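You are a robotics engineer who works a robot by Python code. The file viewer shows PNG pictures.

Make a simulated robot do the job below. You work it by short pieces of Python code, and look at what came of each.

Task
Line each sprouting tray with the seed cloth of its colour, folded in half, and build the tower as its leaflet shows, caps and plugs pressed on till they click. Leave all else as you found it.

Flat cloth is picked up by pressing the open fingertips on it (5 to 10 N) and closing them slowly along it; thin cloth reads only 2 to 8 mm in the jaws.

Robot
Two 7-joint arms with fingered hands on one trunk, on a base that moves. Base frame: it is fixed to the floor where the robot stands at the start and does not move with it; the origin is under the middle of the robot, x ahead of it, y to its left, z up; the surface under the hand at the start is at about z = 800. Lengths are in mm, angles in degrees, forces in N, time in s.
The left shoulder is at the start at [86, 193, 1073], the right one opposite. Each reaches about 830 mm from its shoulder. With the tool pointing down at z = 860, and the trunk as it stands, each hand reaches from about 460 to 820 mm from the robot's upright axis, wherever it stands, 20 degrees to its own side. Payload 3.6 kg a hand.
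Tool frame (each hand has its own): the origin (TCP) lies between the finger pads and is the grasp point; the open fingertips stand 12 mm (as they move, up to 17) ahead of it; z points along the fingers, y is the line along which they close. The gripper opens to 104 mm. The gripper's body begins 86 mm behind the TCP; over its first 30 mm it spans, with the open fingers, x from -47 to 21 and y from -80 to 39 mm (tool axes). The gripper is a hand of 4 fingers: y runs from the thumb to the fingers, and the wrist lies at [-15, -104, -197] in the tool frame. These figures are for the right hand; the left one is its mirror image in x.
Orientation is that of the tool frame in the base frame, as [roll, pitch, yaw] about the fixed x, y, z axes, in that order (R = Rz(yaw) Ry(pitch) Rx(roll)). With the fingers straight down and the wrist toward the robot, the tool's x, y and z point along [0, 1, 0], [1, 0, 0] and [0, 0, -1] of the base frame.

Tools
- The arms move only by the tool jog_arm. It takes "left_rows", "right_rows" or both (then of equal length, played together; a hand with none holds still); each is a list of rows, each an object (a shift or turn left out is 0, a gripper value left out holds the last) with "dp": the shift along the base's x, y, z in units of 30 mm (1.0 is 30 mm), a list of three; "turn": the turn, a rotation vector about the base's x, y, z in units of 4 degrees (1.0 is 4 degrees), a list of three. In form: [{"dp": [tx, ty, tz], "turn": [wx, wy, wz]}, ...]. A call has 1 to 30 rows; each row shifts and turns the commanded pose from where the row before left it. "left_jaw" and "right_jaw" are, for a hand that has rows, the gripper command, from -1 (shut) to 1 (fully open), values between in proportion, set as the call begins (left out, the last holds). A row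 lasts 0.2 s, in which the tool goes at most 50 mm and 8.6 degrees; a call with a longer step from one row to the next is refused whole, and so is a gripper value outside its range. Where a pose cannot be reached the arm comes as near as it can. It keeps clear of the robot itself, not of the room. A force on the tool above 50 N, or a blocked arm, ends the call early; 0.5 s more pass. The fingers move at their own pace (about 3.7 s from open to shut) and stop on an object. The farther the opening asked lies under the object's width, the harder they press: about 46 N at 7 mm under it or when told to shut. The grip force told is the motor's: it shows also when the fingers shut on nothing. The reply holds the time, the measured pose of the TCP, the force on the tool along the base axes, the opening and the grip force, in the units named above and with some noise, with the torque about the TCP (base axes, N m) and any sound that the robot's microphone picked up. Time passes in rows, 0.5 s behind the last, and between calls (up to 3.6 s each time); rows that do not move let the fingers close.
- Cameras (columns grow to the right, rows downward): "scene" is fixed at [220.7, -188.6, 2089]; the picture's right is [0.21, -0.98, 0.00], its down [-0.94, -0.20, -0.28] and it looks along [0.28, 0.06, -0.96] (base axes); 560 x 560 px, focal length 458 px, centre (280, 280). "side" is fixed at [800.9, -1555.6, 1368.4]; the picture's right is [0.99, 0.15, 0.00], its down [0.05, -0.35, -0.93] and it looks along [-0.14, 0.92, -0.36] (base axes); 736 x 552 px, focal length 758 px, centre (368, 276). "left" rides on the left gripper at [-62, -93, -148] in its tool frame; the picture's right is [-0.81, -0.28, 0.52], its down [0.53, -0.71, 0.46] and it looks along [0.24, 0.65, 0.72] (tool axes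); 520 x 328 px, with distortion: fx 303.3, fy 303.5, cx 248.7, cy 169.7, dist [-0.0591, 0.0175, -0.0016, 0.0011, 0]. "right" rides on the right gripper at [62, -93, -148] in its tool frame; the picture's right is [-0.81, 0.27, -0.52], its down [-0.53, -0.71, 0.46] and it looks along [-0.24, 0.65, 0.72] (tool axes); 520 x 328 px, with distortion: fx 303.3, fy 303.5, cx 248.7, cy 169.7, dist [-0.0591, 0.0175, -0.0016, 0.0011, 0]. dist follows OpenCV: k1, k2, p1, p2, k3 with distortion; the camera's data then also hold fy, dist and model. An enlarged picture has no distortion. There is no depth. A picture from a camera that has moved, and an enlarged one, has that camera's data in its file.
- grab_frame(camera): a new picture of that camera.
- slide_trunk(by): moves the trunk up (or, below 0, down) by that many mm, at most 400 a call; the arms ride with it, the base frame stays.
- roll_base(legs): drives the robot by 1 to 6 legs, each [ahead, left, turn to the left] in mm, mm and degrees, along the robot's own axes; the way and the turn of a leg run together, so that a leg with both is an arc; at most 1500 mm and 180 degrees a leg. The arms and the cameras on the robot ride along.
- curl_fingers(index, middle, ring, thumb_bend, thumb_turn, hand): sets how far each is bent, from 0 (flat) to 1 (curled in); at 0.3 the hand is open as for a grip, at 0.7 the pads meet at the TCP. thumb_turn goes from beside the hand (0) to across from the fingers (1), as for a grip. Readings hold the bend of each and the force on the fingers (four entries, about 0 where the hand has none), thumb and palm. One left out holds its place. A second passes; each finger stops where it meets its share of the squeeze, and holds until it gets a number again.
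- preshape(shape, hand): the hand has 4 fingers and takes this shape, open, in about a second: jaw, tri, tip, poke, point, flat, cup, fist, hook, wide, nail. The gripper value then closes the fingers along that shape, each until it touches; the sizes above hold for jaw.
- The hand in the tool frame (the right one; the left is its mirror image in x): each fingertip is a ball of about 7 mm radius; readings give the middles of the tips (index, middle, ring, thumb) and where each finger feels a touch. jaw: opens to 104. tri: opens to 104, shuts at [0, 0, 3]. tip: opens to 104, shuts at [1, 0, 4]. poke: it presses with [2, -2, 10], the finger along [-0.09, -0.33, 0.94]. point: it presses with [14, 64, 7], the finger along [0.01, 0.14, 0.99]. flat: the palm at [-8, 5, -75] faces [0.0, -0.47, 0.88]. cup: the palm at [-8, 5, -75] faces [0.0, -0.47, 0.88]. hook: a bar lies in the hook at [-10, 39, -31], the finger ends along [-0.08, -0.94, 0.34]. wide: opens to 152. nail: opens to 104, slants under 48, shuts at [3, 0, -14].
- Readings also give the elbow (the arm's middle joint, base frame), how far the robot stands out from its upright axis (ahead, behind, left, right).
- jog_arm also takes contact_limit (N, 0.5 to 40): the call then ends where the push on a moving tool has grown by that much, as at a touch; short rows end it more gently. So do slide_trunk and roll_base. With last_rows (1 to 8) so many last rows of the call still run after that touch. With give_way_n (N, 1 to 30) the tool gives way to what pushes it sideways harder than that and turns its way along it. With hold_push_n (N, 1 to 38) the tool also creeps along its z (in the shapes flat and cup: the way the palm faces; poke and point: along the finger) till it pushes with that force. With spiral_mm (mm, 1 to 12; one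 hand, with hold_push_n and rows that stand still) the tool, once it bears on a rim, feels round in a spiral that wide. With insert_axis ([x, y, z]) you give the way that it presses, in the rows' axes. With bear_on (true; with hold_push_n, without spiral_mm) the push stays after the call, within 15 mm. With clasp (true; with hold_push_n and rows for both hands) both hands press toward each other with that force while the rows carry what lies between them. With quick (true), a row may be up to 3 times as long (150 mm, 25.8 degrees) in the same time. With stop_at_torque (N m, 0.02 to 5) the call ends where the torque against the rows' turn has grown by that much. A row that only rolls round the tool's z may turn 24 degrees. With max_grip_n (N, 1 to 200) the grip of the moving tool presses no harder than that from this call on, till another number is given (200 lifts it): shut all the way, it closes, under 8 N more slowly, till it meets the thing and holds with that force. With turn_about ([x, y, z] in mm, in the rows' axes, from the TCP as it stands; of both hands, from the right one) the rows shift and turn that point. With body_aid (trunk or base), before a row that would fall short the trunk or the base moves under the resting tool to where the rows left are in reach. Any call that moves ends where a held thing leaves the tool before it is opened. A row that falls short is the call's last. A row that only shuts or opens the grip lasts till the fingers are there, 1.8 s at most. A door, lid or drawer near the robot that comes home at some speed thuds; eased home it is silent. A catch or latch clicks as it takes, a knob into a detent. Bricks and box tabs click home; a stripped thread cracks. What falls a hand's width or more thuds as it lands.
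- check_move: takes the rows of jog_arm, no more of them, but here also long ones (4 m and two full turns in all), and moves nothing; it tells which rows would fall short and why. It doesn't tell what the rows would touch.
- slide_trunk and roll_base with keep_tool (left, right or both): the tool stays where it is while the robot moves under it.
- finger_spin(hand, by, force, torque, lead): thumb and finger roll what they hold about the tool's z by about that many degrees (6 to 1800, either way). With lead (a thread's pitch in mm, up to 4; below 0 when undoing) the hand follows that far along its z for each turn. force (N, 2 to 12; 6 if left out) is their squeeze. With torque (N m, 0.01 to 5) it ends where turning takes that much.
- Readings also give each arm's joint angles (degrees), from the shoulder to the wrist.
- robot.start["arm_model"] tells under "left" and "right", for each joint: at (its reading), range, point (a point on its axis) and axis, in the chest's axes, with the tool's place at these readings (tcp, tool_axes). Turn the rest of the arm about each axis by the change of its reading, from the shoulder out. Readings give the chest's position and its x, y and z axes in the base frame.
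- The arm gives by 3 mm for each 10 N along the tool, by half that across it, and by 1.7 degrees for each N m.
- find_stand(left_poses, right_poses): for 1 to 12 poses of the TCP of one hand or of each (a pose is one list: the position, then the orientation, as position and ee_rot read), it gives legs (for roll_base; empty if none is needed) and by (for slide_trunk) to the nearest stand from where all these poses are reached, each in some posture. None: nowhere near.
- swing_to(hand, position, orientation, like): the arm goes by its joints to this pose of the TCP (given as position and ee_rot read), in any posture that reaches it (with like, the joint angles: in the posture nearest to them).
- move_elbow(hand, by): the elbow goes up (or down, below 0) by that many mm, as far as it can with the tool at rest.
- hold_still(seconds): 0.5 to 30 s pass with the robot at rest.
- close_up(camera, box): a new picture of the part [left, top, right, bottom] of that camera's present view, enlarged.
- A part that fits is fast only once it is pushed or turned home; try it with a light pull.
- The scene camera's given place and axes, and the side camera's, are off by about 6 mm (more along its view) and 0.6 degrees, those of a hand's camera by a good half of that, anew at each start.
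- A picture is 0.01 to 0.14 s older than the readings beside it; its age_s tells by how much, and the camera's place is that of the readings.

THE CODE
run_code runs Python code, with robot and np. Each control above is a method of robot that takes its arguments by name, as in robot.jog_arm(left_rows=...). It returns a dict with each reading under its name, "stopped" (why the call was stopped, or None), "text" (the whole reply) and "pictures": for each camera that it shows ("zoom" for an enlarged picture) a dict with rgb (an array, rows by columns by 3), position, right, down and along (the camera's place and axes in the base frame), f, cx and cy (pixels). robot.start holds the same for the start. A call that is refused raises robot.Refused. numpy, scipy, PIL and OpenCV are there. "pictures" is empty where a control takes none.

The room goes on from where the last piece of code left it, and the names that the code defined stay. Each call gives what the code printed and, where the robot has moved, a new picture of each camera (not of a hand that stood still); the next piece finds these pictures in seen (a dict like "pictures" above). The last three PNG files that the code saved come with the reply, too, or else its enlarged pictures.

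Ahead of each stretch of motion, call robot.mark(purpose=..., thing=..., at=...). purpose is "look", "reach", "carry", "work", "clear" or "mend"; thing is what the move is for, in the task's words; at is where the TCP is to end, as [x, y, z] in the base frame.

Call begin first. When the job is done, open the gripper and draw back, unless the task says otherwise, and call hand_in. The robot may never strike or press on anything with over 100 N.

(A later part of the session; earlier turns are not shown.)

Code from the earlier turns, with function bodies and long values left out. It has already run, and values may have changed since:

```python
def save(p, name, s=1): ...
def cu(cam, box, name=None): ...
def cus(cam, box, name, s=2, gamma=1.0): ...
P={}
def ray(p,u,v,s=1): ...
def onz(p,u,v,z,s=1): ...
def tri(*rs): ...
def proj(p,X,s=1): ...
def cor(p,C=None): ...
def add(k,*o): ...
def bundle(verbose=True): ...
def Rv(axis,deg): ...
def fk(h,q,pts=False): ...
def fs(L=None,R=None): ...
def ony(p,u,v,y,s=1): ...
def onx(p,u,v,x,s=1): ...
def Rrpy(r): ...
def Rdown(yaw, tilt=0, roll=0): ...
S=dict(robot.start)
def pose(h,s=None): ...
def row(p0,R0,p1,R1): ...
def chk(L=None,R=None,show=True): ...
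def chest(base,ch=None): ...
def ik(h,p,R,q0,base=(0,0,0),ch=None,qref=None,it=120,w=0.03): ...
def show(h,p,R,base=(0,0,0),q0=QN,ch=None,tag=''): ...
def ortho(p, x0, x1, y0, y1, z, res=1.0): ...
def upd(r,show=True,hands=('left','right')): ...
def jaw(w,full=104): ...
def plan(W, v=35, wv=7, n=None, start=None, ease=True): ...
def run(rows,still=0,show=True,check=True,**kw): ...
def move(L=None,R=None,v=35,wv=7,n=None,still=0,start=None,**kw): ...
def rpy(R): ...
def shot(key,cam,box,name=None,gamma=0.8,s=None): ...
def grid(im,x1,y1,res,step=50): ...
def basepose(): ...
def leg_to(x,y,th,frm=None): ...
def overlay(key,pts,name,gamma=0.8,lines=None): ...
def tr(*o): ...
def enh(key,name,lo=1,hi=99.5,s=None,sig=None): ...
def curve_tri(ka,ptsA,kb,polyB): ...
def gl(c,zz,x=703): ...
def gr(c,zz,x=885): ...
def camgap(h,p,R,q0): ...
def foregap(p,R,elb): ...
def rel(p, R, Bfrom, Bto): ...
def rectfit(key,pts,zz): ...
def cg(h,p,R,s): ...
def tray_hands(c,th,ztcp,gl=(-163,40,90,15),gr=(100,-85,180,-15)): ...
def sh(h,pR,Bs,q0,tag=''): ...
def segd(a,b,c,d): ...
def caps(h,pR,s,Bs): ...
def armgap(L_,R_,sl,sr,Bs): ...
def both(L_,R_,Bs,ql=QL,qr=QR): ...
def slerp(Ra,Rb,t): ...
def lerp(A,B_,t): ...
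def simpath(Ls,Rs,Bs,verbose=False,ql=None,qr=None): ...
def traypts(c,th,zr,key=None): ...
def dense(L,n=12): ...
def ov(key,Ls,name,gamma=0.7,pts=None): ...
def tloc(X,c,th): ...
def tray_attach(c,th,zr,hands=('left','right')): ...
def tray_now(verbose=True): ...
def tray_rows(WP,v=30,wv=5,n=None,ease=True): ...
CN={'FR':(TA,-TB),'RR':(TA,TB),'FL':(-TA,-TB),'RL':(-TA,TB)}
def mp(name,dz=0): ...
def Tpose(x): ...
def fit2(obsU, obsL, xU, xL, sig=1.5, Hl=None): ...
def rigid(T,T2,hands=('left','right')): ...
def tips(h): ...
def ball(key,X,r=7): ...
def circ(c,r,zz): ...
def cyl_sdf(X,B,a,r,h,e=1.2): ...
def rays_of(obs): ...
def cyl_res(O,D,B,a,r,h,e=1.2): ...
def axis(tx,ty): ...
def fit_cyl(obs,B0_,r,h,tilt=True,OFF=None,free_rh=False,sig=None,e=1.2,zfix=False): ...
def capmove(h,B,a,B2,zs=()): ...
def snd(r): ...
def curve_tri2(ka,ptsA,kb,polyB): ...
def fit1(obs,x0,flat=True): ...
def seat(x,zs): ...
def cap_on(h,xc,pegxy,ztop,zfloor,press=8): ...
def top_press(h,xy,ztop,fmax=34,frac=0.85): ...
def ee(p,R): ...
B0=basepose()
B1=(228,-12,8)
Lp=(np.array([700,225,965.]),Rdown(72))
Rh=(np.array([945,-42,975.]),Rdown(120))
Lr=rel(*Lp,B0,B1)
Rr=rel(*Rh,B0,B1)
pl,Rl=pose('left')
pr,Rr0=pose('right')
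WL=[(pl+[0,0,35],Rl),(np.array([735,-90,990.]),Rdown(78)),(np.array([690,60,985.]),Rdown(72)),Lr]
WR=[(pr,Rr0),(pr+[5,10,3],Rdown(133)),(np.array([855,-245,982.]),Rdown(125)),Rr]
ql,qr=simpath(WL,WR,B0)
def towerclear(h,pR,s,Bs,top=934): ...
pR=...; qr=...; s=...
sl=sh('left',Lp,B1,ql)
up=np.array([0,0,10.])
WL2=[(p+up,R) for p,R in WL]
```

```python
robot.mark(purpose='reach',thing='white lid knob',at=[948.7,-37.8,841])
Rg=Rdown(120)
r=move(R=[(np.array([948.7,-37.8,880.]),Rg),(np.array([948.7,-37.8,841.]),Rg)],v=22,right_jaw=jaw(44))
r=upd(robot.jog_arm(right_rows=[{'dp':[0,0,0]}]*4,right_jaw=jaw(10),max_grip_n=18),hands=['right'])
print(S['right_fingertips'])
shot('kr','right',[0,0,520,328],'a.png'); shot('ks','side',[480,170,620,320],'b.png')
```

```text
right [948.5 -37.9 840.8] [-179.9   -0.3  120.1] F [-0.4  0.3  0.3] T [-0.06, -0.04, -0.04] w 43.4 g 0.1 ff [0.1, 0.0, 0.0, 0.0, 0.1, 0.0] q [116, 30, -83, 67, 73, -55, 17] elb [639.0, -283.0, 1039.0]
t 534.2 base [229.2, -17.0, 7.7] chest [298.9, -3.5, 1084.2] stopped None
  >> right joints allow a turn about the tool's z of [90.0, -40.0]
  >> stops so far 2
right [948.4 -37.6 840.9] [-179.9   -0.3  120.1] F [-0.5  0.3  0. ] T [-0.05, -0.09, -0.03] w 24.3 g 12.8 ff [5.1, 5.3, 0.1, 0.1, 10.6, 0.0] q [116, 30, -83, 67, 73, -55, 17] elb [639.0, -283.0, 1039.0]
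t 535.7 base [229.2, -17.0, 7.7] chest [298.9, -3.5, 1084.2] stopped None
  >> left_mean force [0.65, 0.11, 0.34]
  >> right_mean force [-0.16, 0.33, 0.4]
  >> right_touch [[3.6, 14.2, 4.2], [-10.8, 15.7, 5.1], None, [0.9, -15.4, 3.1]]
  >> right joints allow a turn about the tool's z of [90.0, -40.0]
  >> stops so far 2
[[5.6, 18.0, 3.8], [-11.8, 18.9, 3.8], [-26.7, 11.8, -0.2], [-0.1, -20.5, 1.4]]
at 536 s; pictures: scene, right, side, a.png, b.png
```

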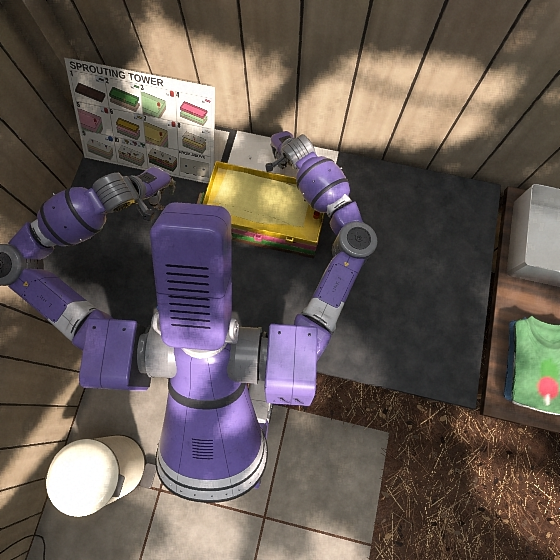

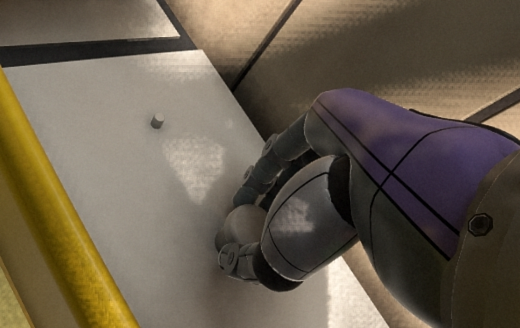

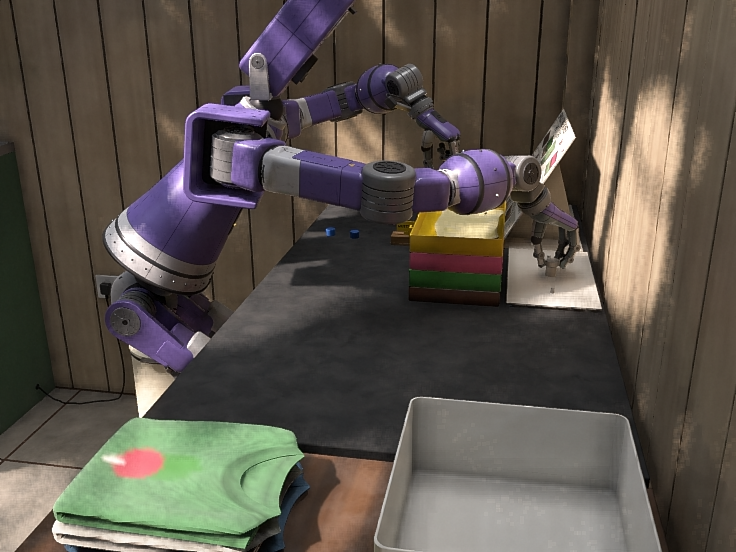

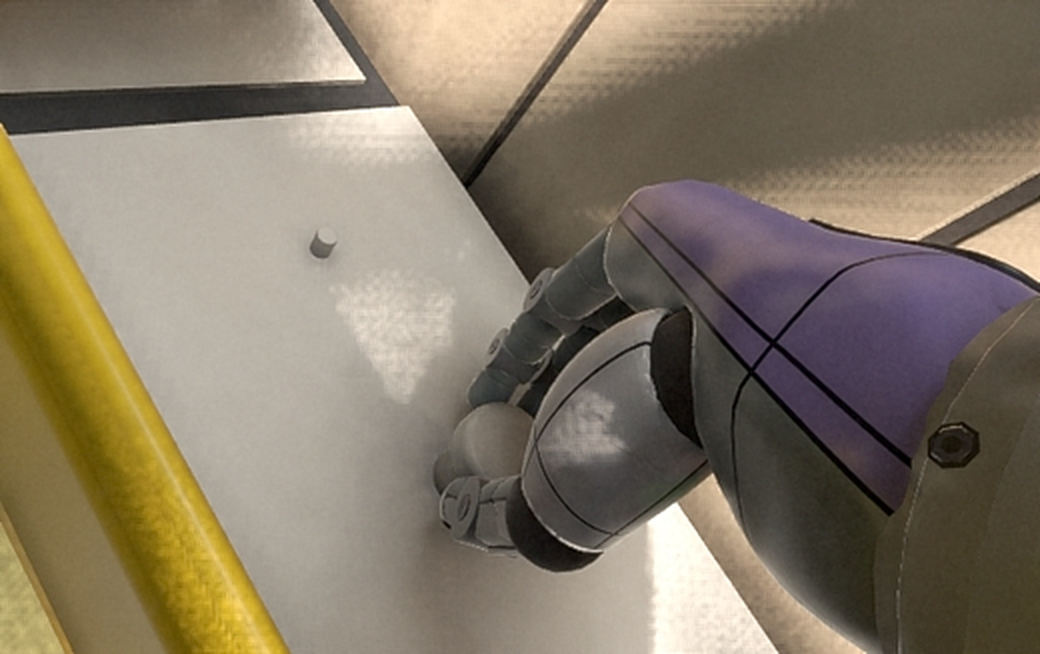

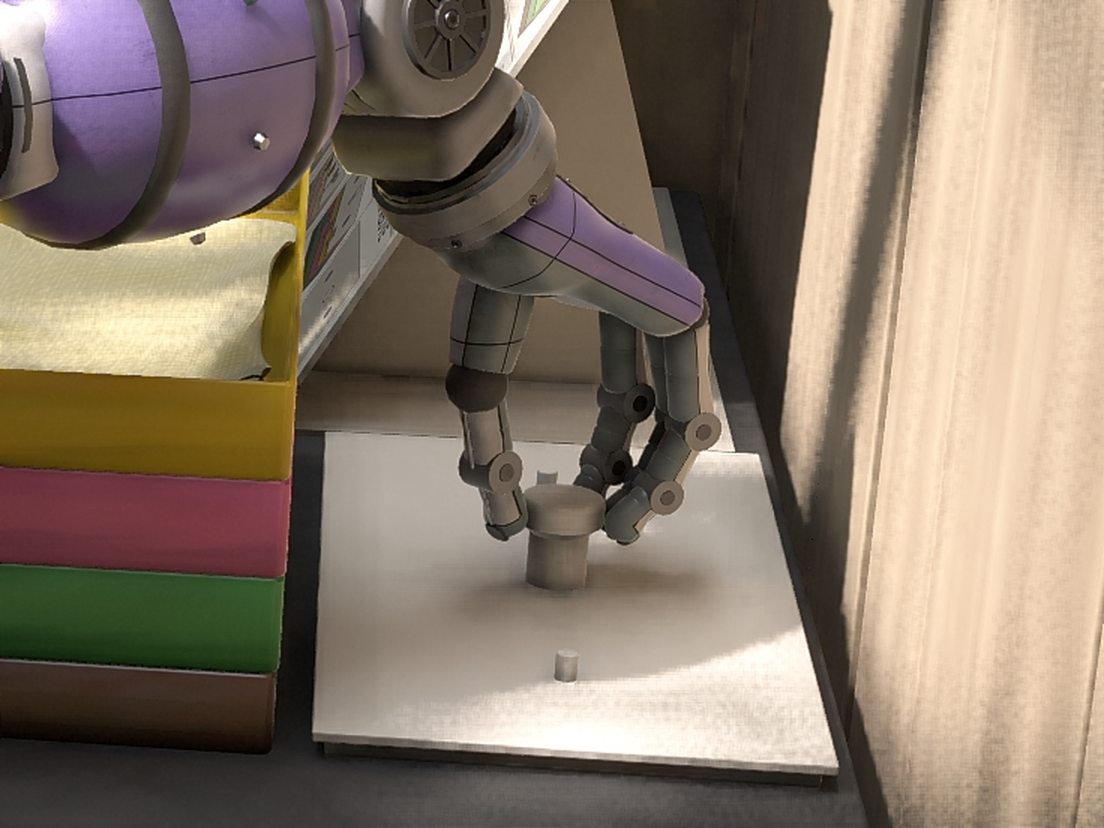

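```python
robot.mark(purpose='carry',thing='white lid onto the yellow tray',at=[760,-32,967])
pg,Rg=pose('right'); LID0=(pg.copy(),Rg.copy())
r=move(R=[(pg+[1,0,40],Rg)],v=12,right_jaw=jaw(4))
print(S['right_fingertips'])
shot('kr2','right',[0,0,520,328],'a.png'); shot('ks2','side',[480,170,620,320],'b.png')
```

```text
right [949.7 -38.  880.7] [-179.8   -0.4  120.1] F [-0.5  0.1 -2.7] T [0.0, -0.06, -0.03] w 20.6 g 17.9 ff [9.0, 7.4, 0.0, 0.0, 14.7, 0.0] q [120, 30, -81, 67, 74, -59, 16] elb [641.0, -283.0, 1056.0]
t 537.3 base [229.2, -16.9, 7.7] chest [299.1, -3.5, 1084.1] stopped None
  >> right_touch [[4.0, 13.6, 5.4], [-8.7, 15.6, 5.4], None, [-1.1, -14.7, 4.0]]
  >> right joints allow a turn about the tool's z of [90.0, -40.0]
  >> stops so far 2
[[5.8, 17.5, 3.8], [-11.9, 18.9, 4.9], [-26.7, 11.8, -0.2], [0.7, -20.4, 3.4]]
at 537 s; pictures: scene, right, side, a.png, b.png
```

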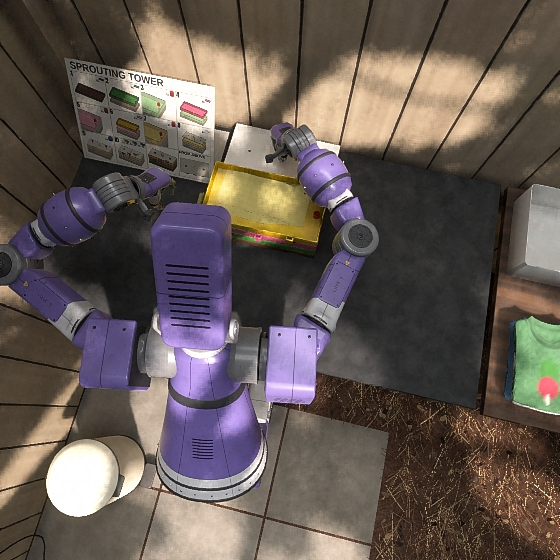

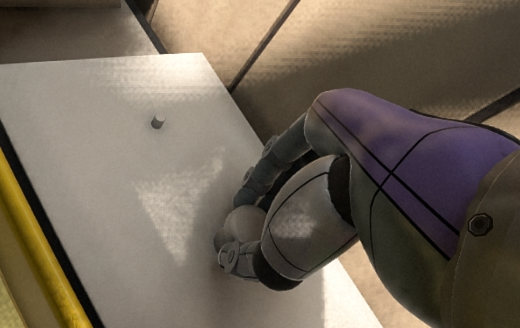

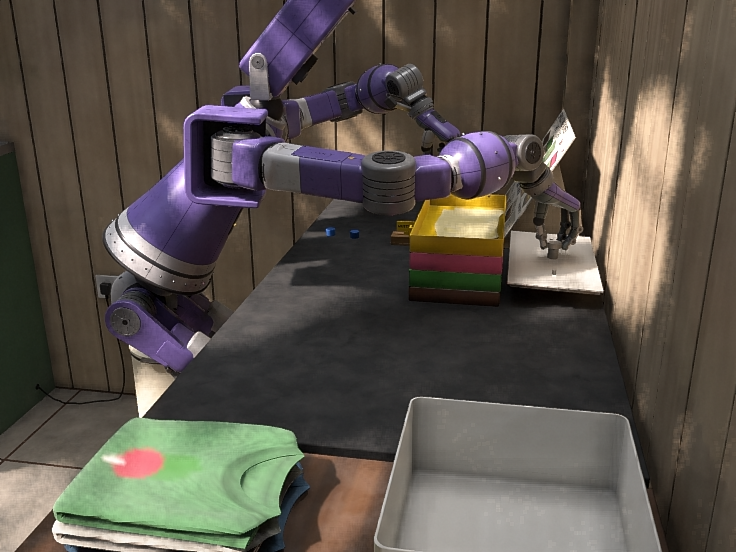

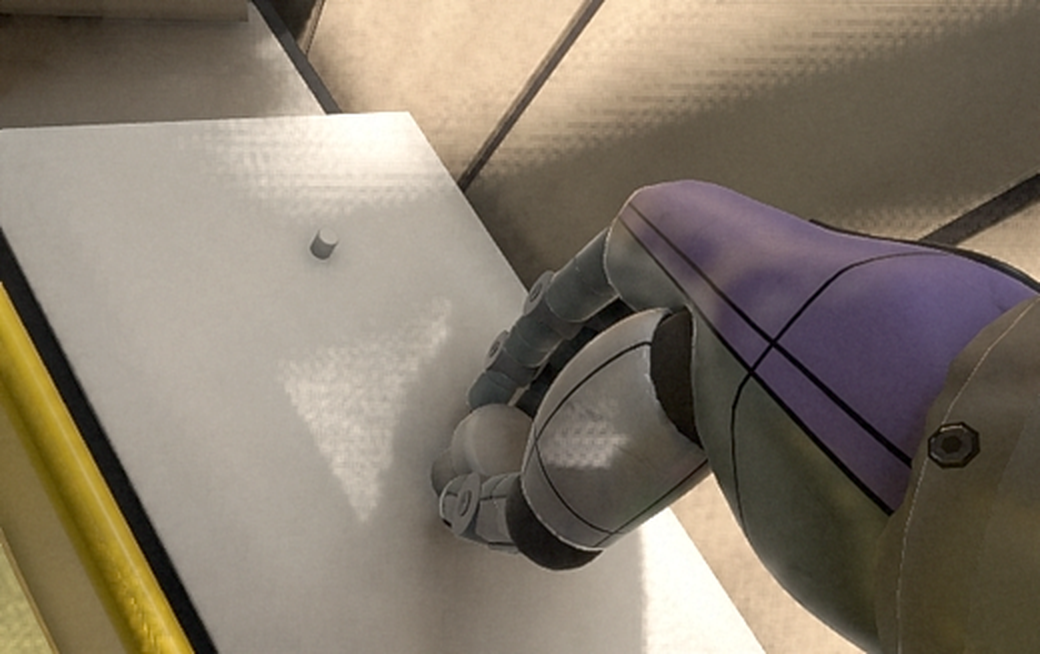

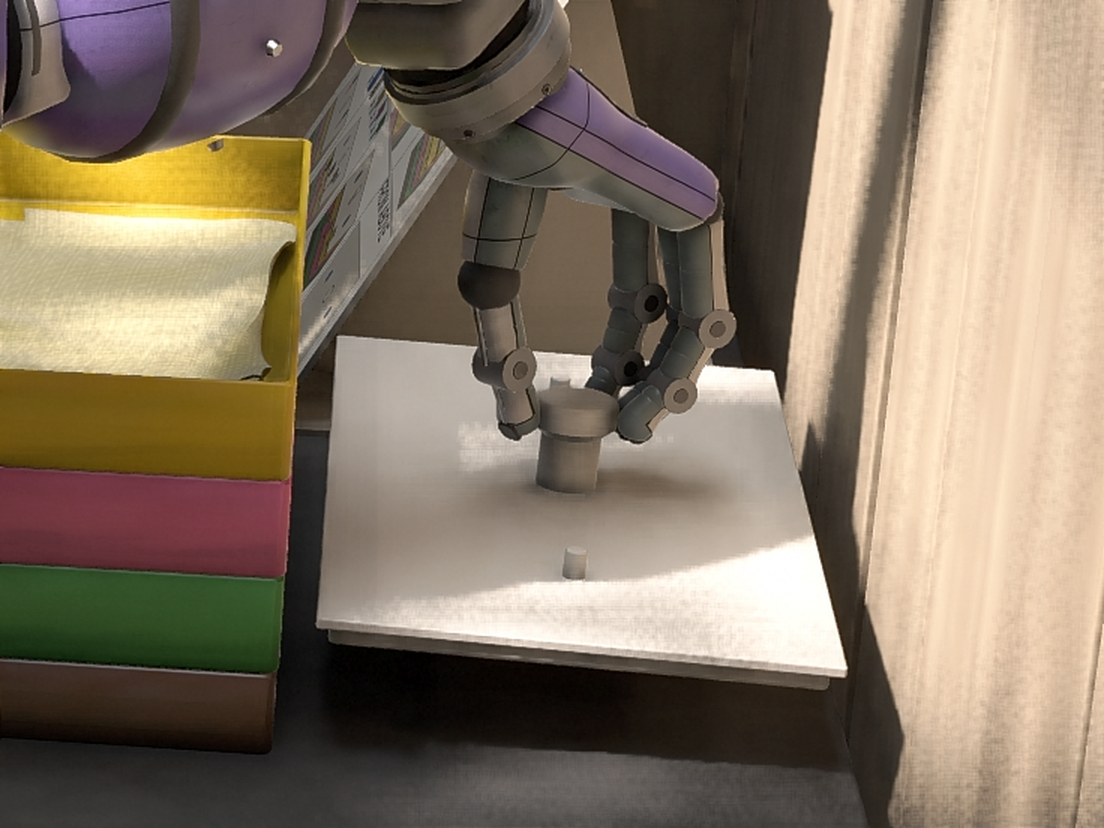

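```python
Rg=pose('right')[1]
W=[(np.array([949.7,-38,985.]),Rg),(np.array([935,-37.5,1004.]),Rg),(np.array([800,-33.5,1004.]),Rg),(np.array([760.5,-32,988.]),Rg)]
r=move(R=W,v=24)
shot('hr','right',[0,0,520,328],'a.png'); shot('hl','left',[0,0,520,328],'b.png'); shot('hq','side',[395,165,525,270],'c.png'); shot('hs','scene',[195,145,345,270],'d.png')
```

```text
right [760.5 -32.  987.9] [179.9   0.  120. ] F [-0.3  0.3 -2.4] T [-0.05, -0.03, -0.03] w 20.6 g 18.3 ff [9.0, 7.5, 0.0, 0.0, 14.5, 0.1] q [132, 47, -78, 116, 75, -78, 49] elb [599.0, -367.0, 1113.0]
t 541.2 base [229.2, -16.9, 7.7] chest [299.0, -3.5, 1084.7] stopped None
  >> right_touch [[5.0, 14.4, 4.6], [-8.7, 14.7, 4.6], None, [-1.1, -15.3, 2.9]]
  >> right joints allow a turn about the tool's z of [160.0, -180.0]
  >> stops so far 2
at 541 s; pictures: scene, right, side, b.png, c.png, d.png
```

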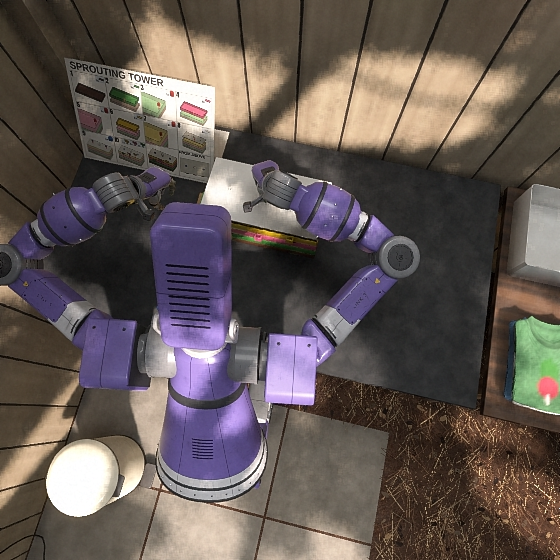

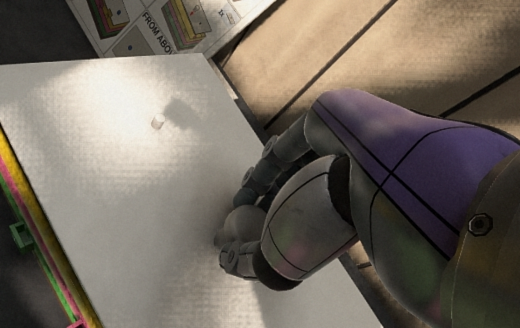

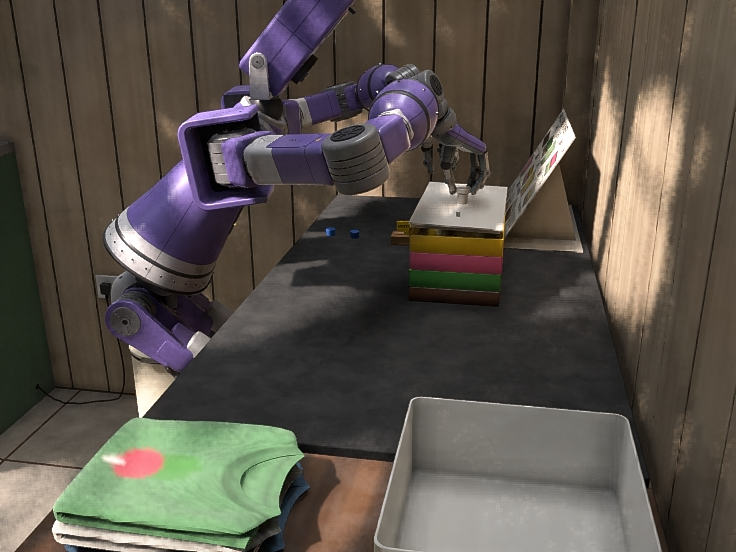

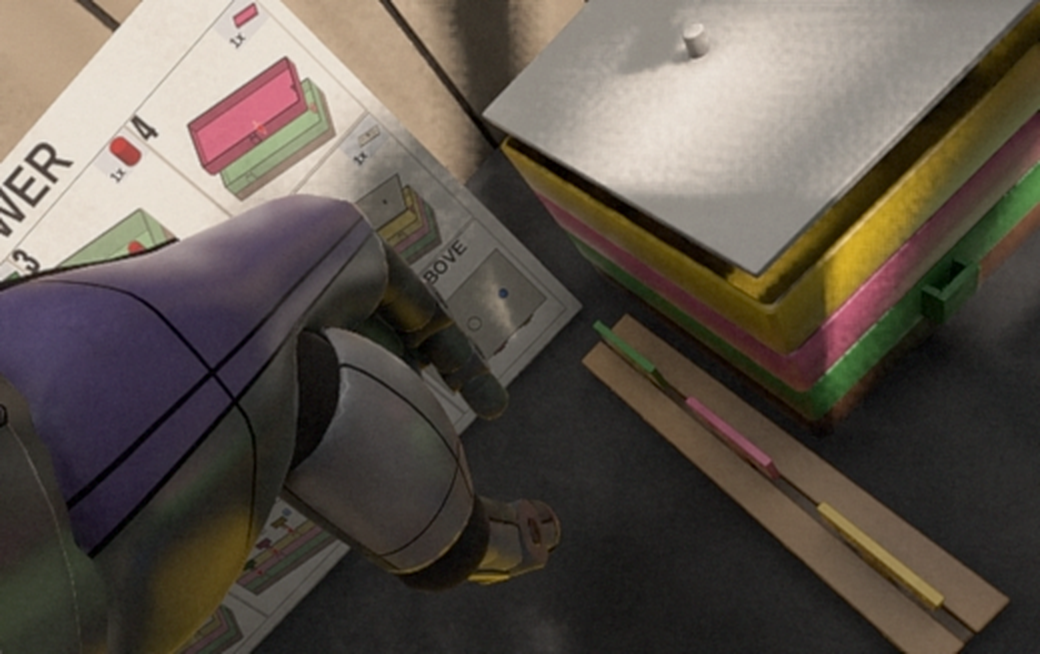

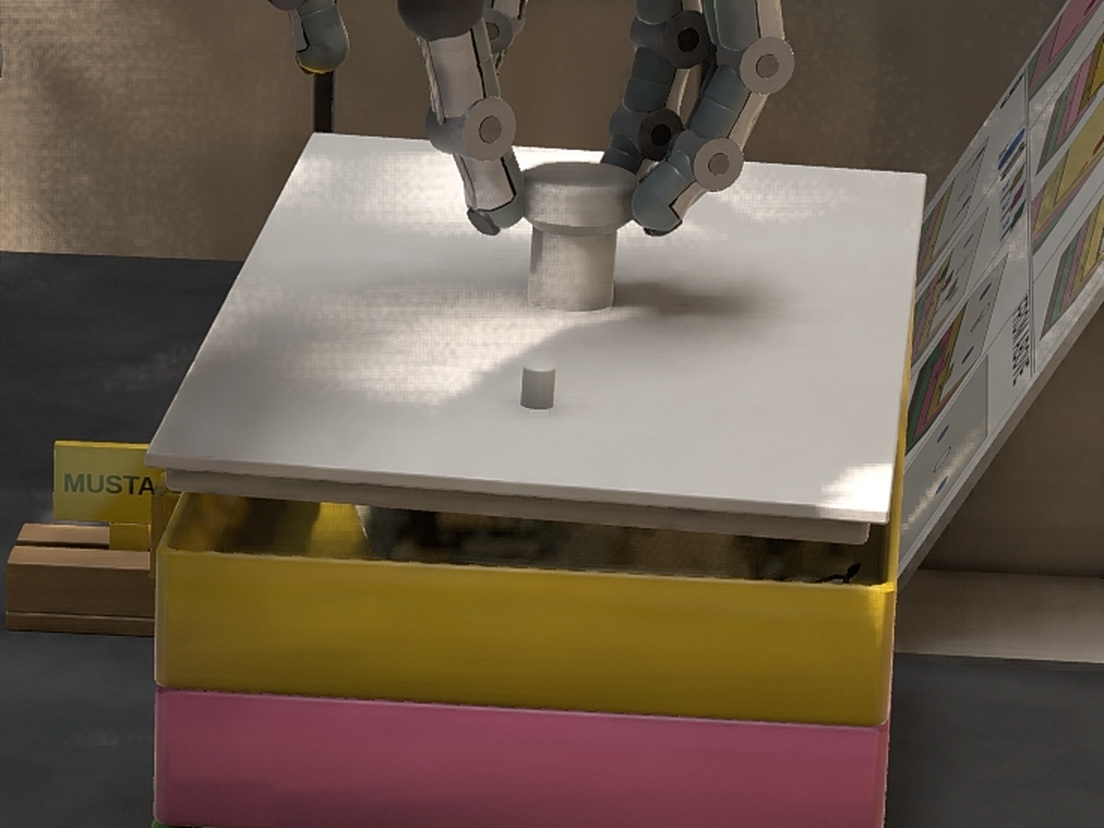

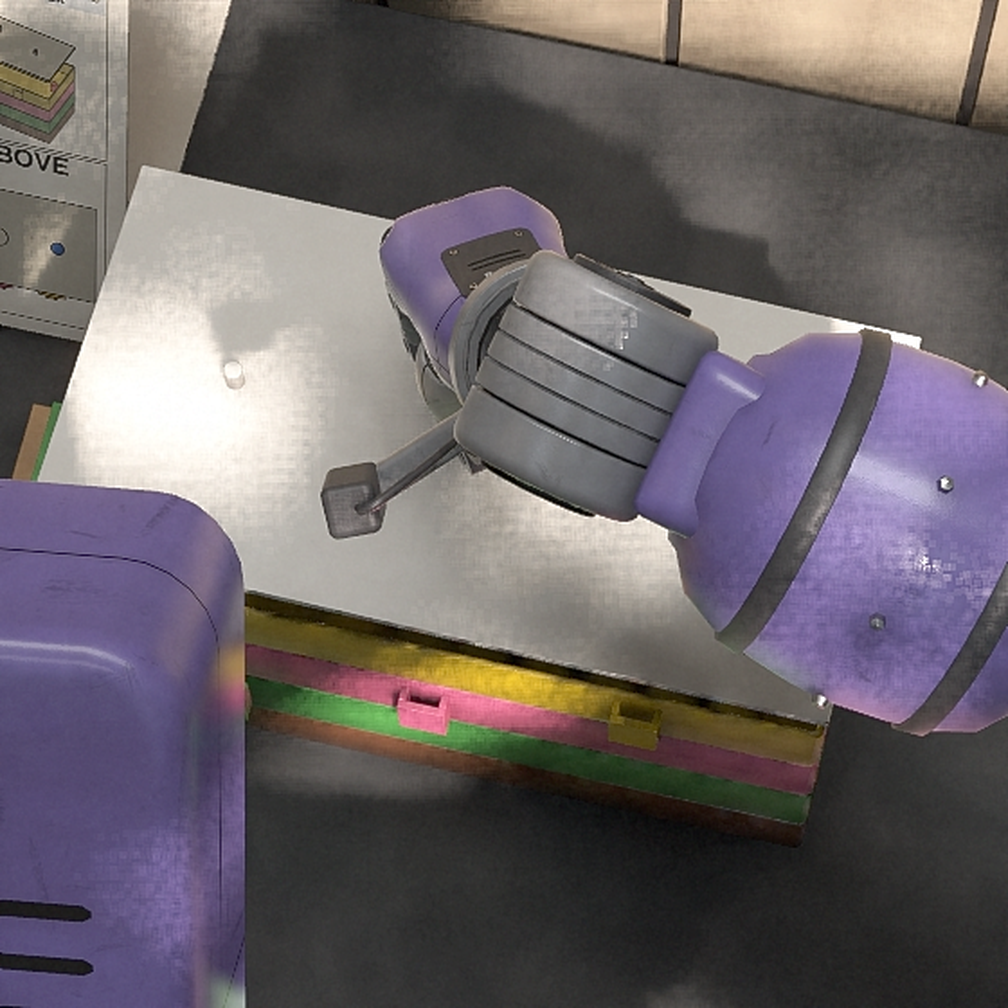

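```python
print(CN)
def lm(n): 
    v=np.array(CN[n]); return np.array([np.sign(v[0])*165,np.sign(v[1])*87.4,0.])
oU=[('hl',483,117,lm('RL')),('hl',758,274,lm('FL')),('hl',1030,0,(lm('FL'),lm('FR'))),
    ('hq',146,455,lm('FR')),('hq',888,516,lm('RR')),('hq',926,174,lm('RL')),('hq',314,133,lm('FL')),
    ('hs',143,166,lm('RL')),('hs',828,724,lm('FR')),('hs',920,336,lm('RR')),('hs',40,478,(lm('FL'),lm('RL'))),('hs',246,590,(lm('FL'),lm('FR')))]
oL=[('yl',501,142,mp('RL')),('yl',775,315,mp('FL')),('hq',158,552,mp('FR')),('hq',895,592,mp('RR')),('ks2',310,140,mp('RL')),
    ('yq',143,195,mp('RL')),('yq',820,738,mp('FR')),('yref',195,196,mp('RL')),('yref',917,349,mp('RR')),('yref',836,706,mp('FR')),('yref',89,543,mp('FL'))]
x=fit2(oU,oL,[761.5,-33.5,957,-91.5,0,0],[761.5,-33.5,933,-91.5])
```

```text
{'FR': (164.4, -86.8), 'RR': (164.4, 86.8), 'FL': (-164.4, -86.8), 'RL': (-164.4, 86.8)}
upper [760.74 -34.61 954.68 -92.31   0.02   1.56] lower [761.41 -33.16 -91.66] cams {'left': [0.6, 0.3, -3.1], 'scene': [-0.7, -0.0, -0.5], 'side': [0.1, -0.2, -1.8]}
res [0.8 0.2 0.7 0.1 0.6 0.6 0.5 0.3 0.3 0.8 0.7 0.2 1.4 1.  0.1 0.3 0.2 0.7 0.9 1.  0.6 1.  0.5]
at 541 s; pictures: none, as the robot has not moved
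```

```python
T=Tpose(x[:6])
W=[rigid(T,Tpose([x[6],x[7],zz,x[8],0,0]),['right'])['right'] for zz in (951,946)]
r=move(R=W,n=5,show=False); print(pose('right')[0],S['right_wrist_force'])
z946=pose('right')[0][2]
r=upd(robot.jog_arm(right_rows=[{'dp':[0,0,-2/30]}]*8,contact_limit=4.5),hands=['right']); snd(r)
print('lid top',946-(z946-pose('right')[0][2]))
shot('hl2','left',[200,0,520,220],'b.png'); shot('hq2','side',[395,165,525,270],'c.png'); shot('hr2','right',[0,0,520,328],'a.png')
```

```text
[760.2 -30.4 979.2] [-0.4, 0.1, -2.4]
right [760.  -30.3 969.4] [178.6   0.5 120.5] F [ 0.   0.3 -0.3] T [-0.04, -0.03, -0.04] w 21.0 g 18.0 ff [9.3, 8.1, 0.1, 0.1, 15.1, 0.0] q [130, 48, -79, 119, 71, -77, 50] elb [598.0, -370.0, 1102.0]
t 544.6 base [229.2, -17.0, 7.7] chest [298.8, -3.5, 1084.7] stopped stopped in row 8 (right hand): the force on the tool changed by as much as was asked; the commanded pose now lies on the row's line, as far along as the tool got
  >> right_touch [[4.5, 14.1, 5.1], [-8.4, 14.6, 5.2], None, [-0.7, -14.9, 3.7]]
  >> right joints allow a turn about the tool's z of [160.0, -190.0]
  >> stops so far 2
  >> stopped in row 8 (right hand) the force on the tool changed by as much as was asked; the commanded pose now lies on the row's line, as far along as the tool got
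[]
lid top 936.1999999999999
at 545 s; pictures: scene, right, side, b.png, c.png, a.png
```

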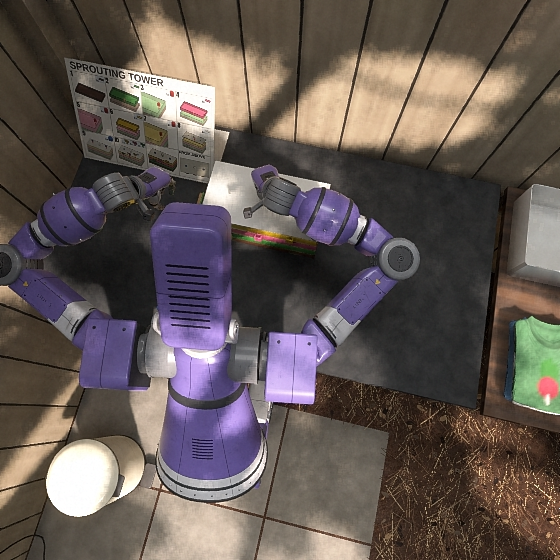

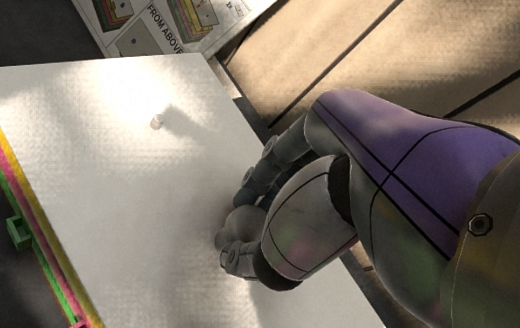

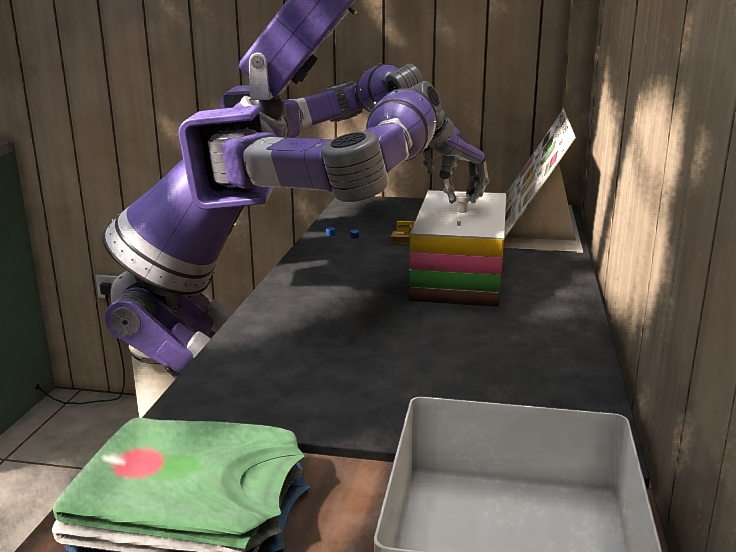

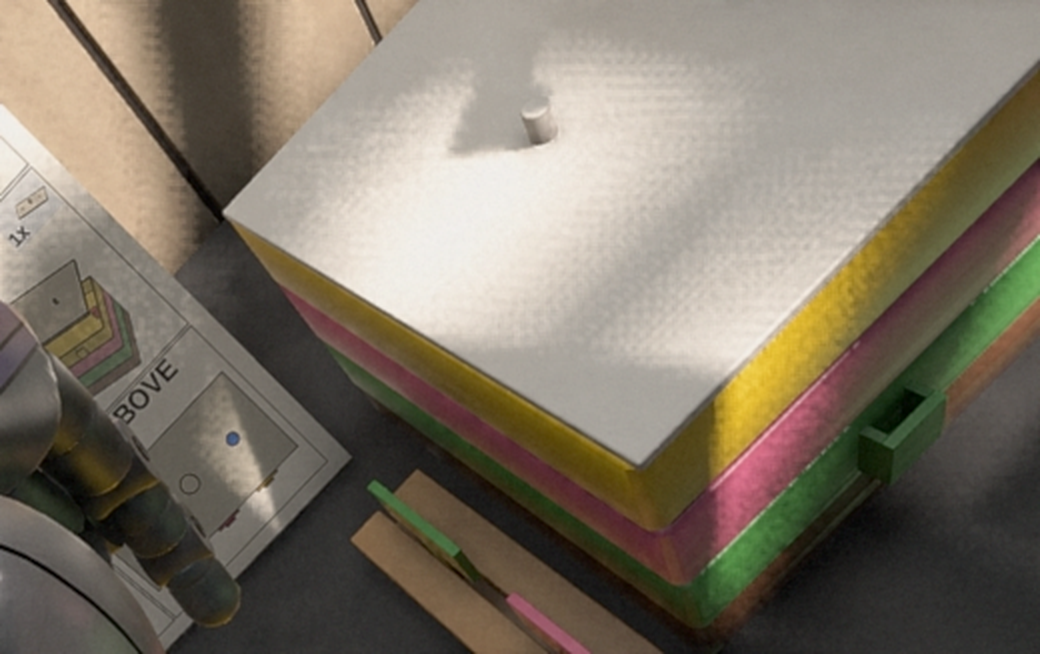

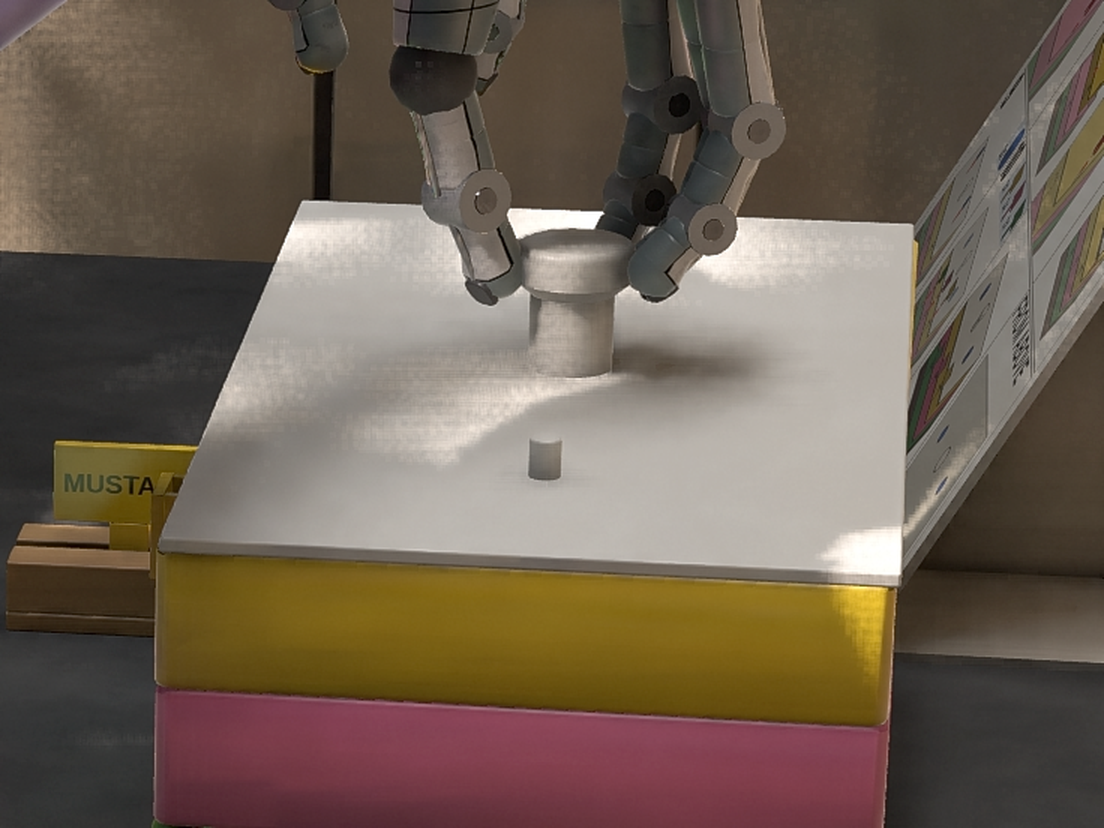

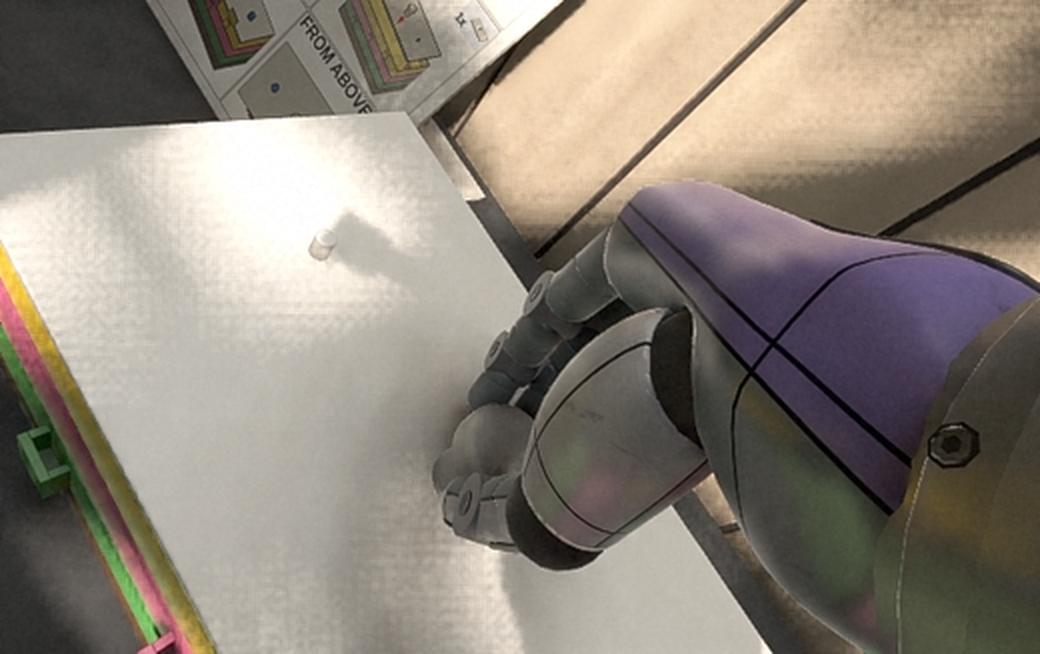

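```python
robot.mark(purpose='work',thing='white lid: seat it',at=[760,-30,966])
r=upd(robot.jog_arm(right_rows=[{'dp':[0,0,-1.2/30]}]*4),hands=['right']); snd(r)
shot('hq2','side',[395,165,525,270],'c.png')
robot.mark(purpose='clear',thing='white lid',at=[755,-35,1005])
r=upd(robot.jog_arm(right_rows=[{'dp':[0,0,0]},{'dp':[0,0,1.5/30]},{'dp':[0,0,1.5/30]}],right_jaw=jaw(42)),hands=['right']); snd(r)
shot('hl2','left',[200,0,520,220],'b.png'); shot('hq3','side',[395,165,525,270],'d.png')
```

```text
right [760.2 -30.2 968.8] [178.3   0.6 120.5] F [-0.4  0.3  7.2] T [-0.03, -0.04, -0.04] w 21.0 g 17.7 ff [10.2, 8.6, 0.0, 0.0, 16.8, 0.0] q [130, 48, -79, 119, 71, -76, 50] elb [598.0, -370.0, 1101.0]
t 545.7 base [229.2, -16.9, 7.7] chest [298.3, -3.4, 1084.8] stopped None
  >> right_touch [[4.1, 13.9, 4.7], [-9.4, 14.7, 5.2], None, [-1.2, -15.0, 3.1]]
  >> right joints allow a turn about the tool's z of [160.0, -190.0]
  >> stops so far 2
[]
right [760.2 -30.4 966.8] [178.3   0.6 120.5] F [-0.1  0.3 -0.1] T [-0.04, 0.0, -0.03] w 41.1 g 0.1 ff [0.0, 0.0, 0.0, 0.0, 0.0, 0.0] q [129, 48, -79, 119, 71, -76, 51] elb [598.0, -371.0, 1100.0]
t 548.5 base [229.2, -17.0, 7.7] chest [298.8, -3.5, 1084.7] stopped None
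  >> right joints allow a turn about the tool's z of [160.0, -190.0]
  >> stops so far 2
[]
at 548 s; pictures: scene, right, side, c.png, b.png, d.png
```

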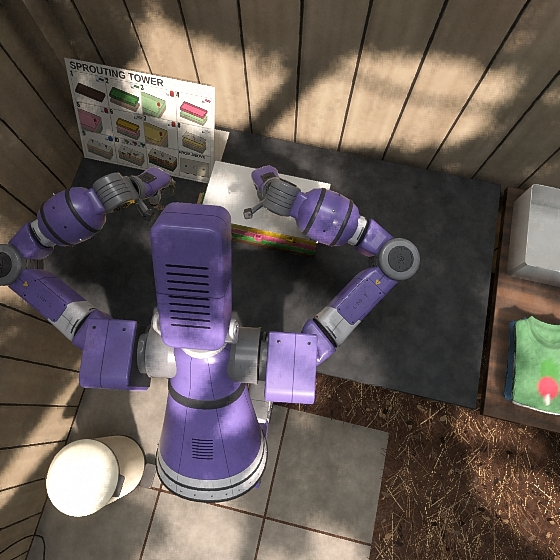

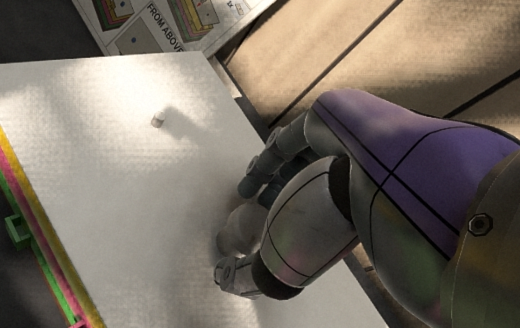

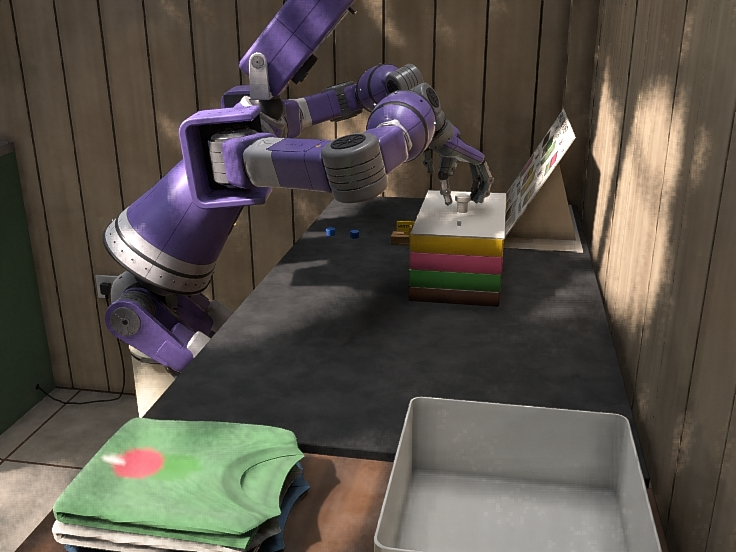

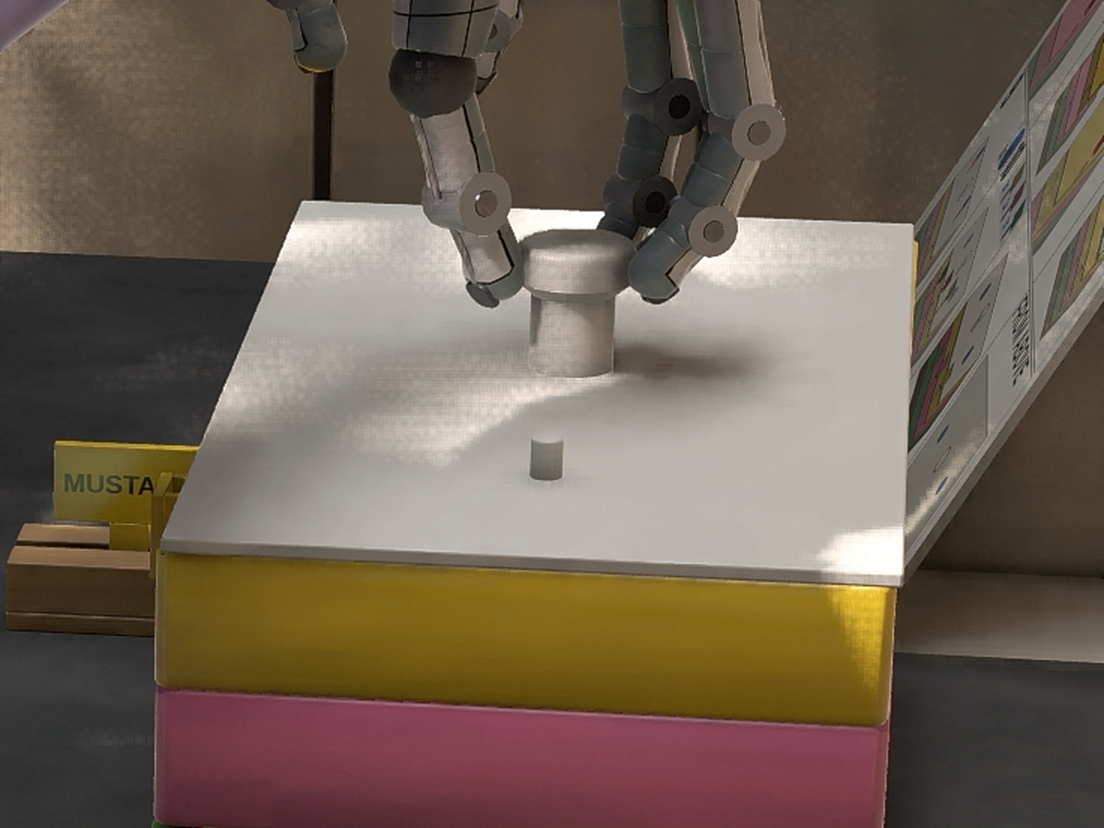

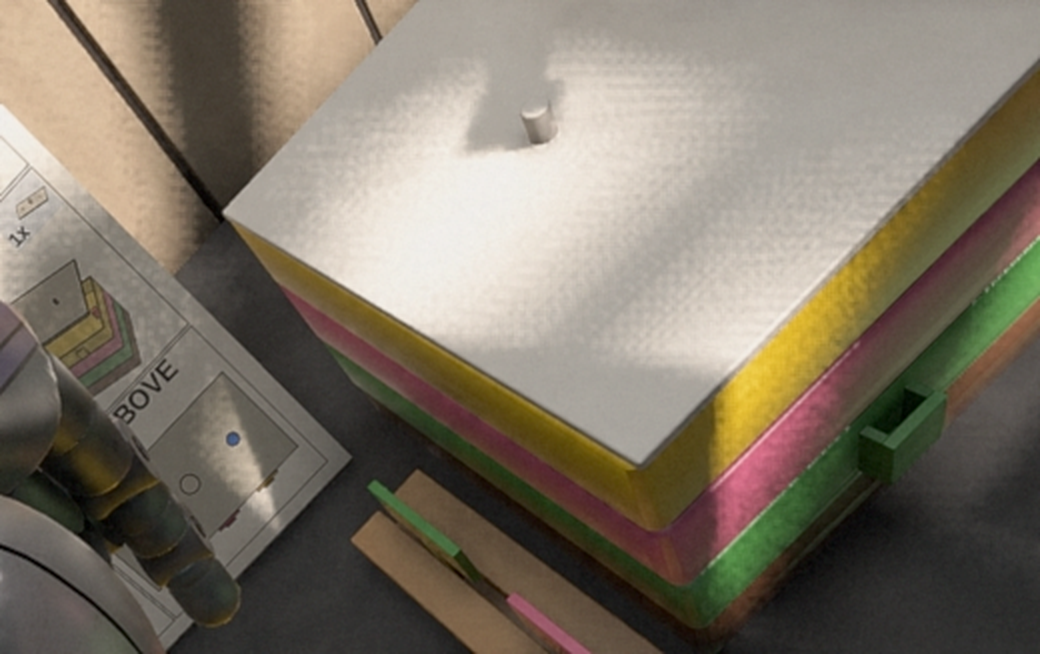

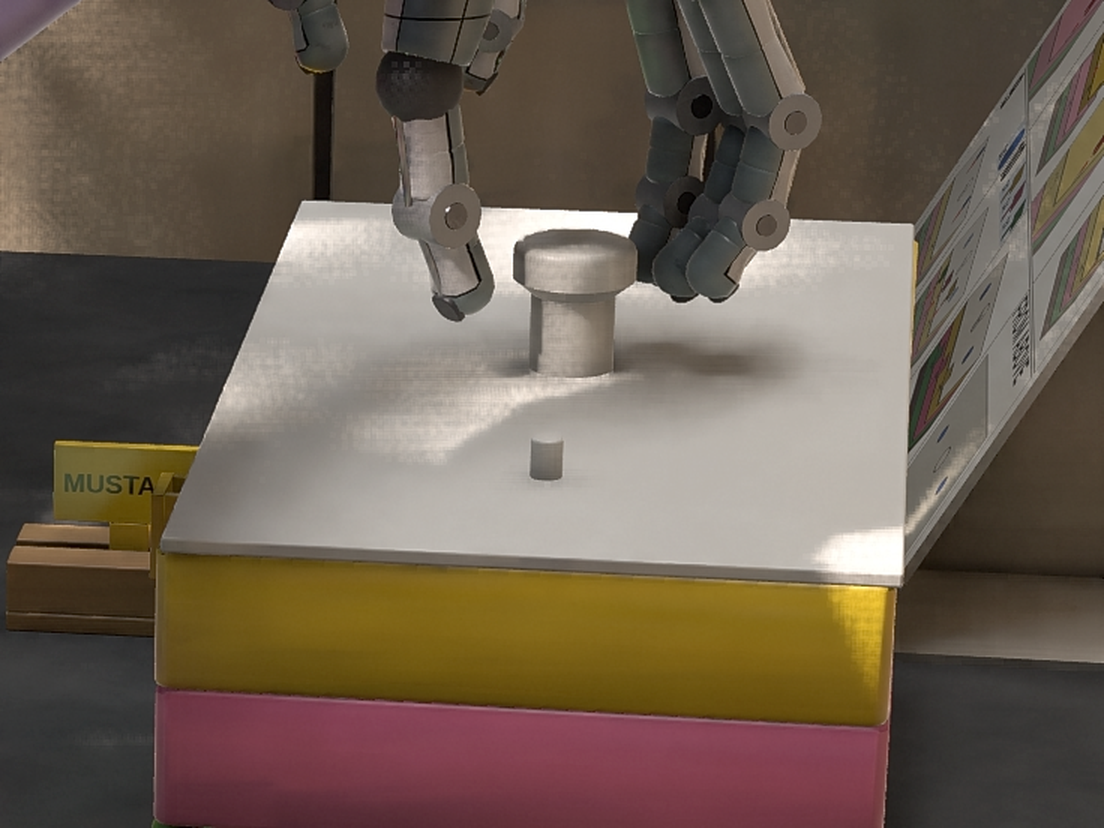

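```python
oU=[('hq3',162,541,lm('FR')),('hq3',904,576,lm('RR')),('hq3',913,224,lm('RL')),('hq3',302,201,lm('FL')),('hl2',222,212,lm('RL')),('hl2',641,466,lm('FL'))]
x=fit2(oU,oL,[761.5,-33.5,936,-91.5,0,0],[761.5,-33.5,933,-91.5]); LIDX=x.copy()
shot('pk_r','right',[0,200,70,260],'a.png',gamma=0.6); shot('pk_l','left',[440,115,520,175],'b.png',gamma=0.6); shot('lb_s','side',[385,205,425,250],'c.png')
print(P['pk_r']['position'],P['pk_l']['position'])
```

```text
upper [761.18 -32.31 936.61 -91.18   0.11  -0.16] lower [761.15 -33.09 -91.67] cams {'left': [1.0, 0.3, -4.1], 'scene': [-0.7, -0.0, -0.9], 'side': [-0.2, -0.3, -1.7]}
res [0.1 0.  0.3 0.1 0.1 0.2 1.  0.9 0.1 0.3 0.3 0.8 0.9 0.9 0.7 1.1 0.4]
[ 643.   -23.9 1112.1] [ 594.3  191.4 1113.6]
at 548 s; pictures: a.png, b.png, c.png
```

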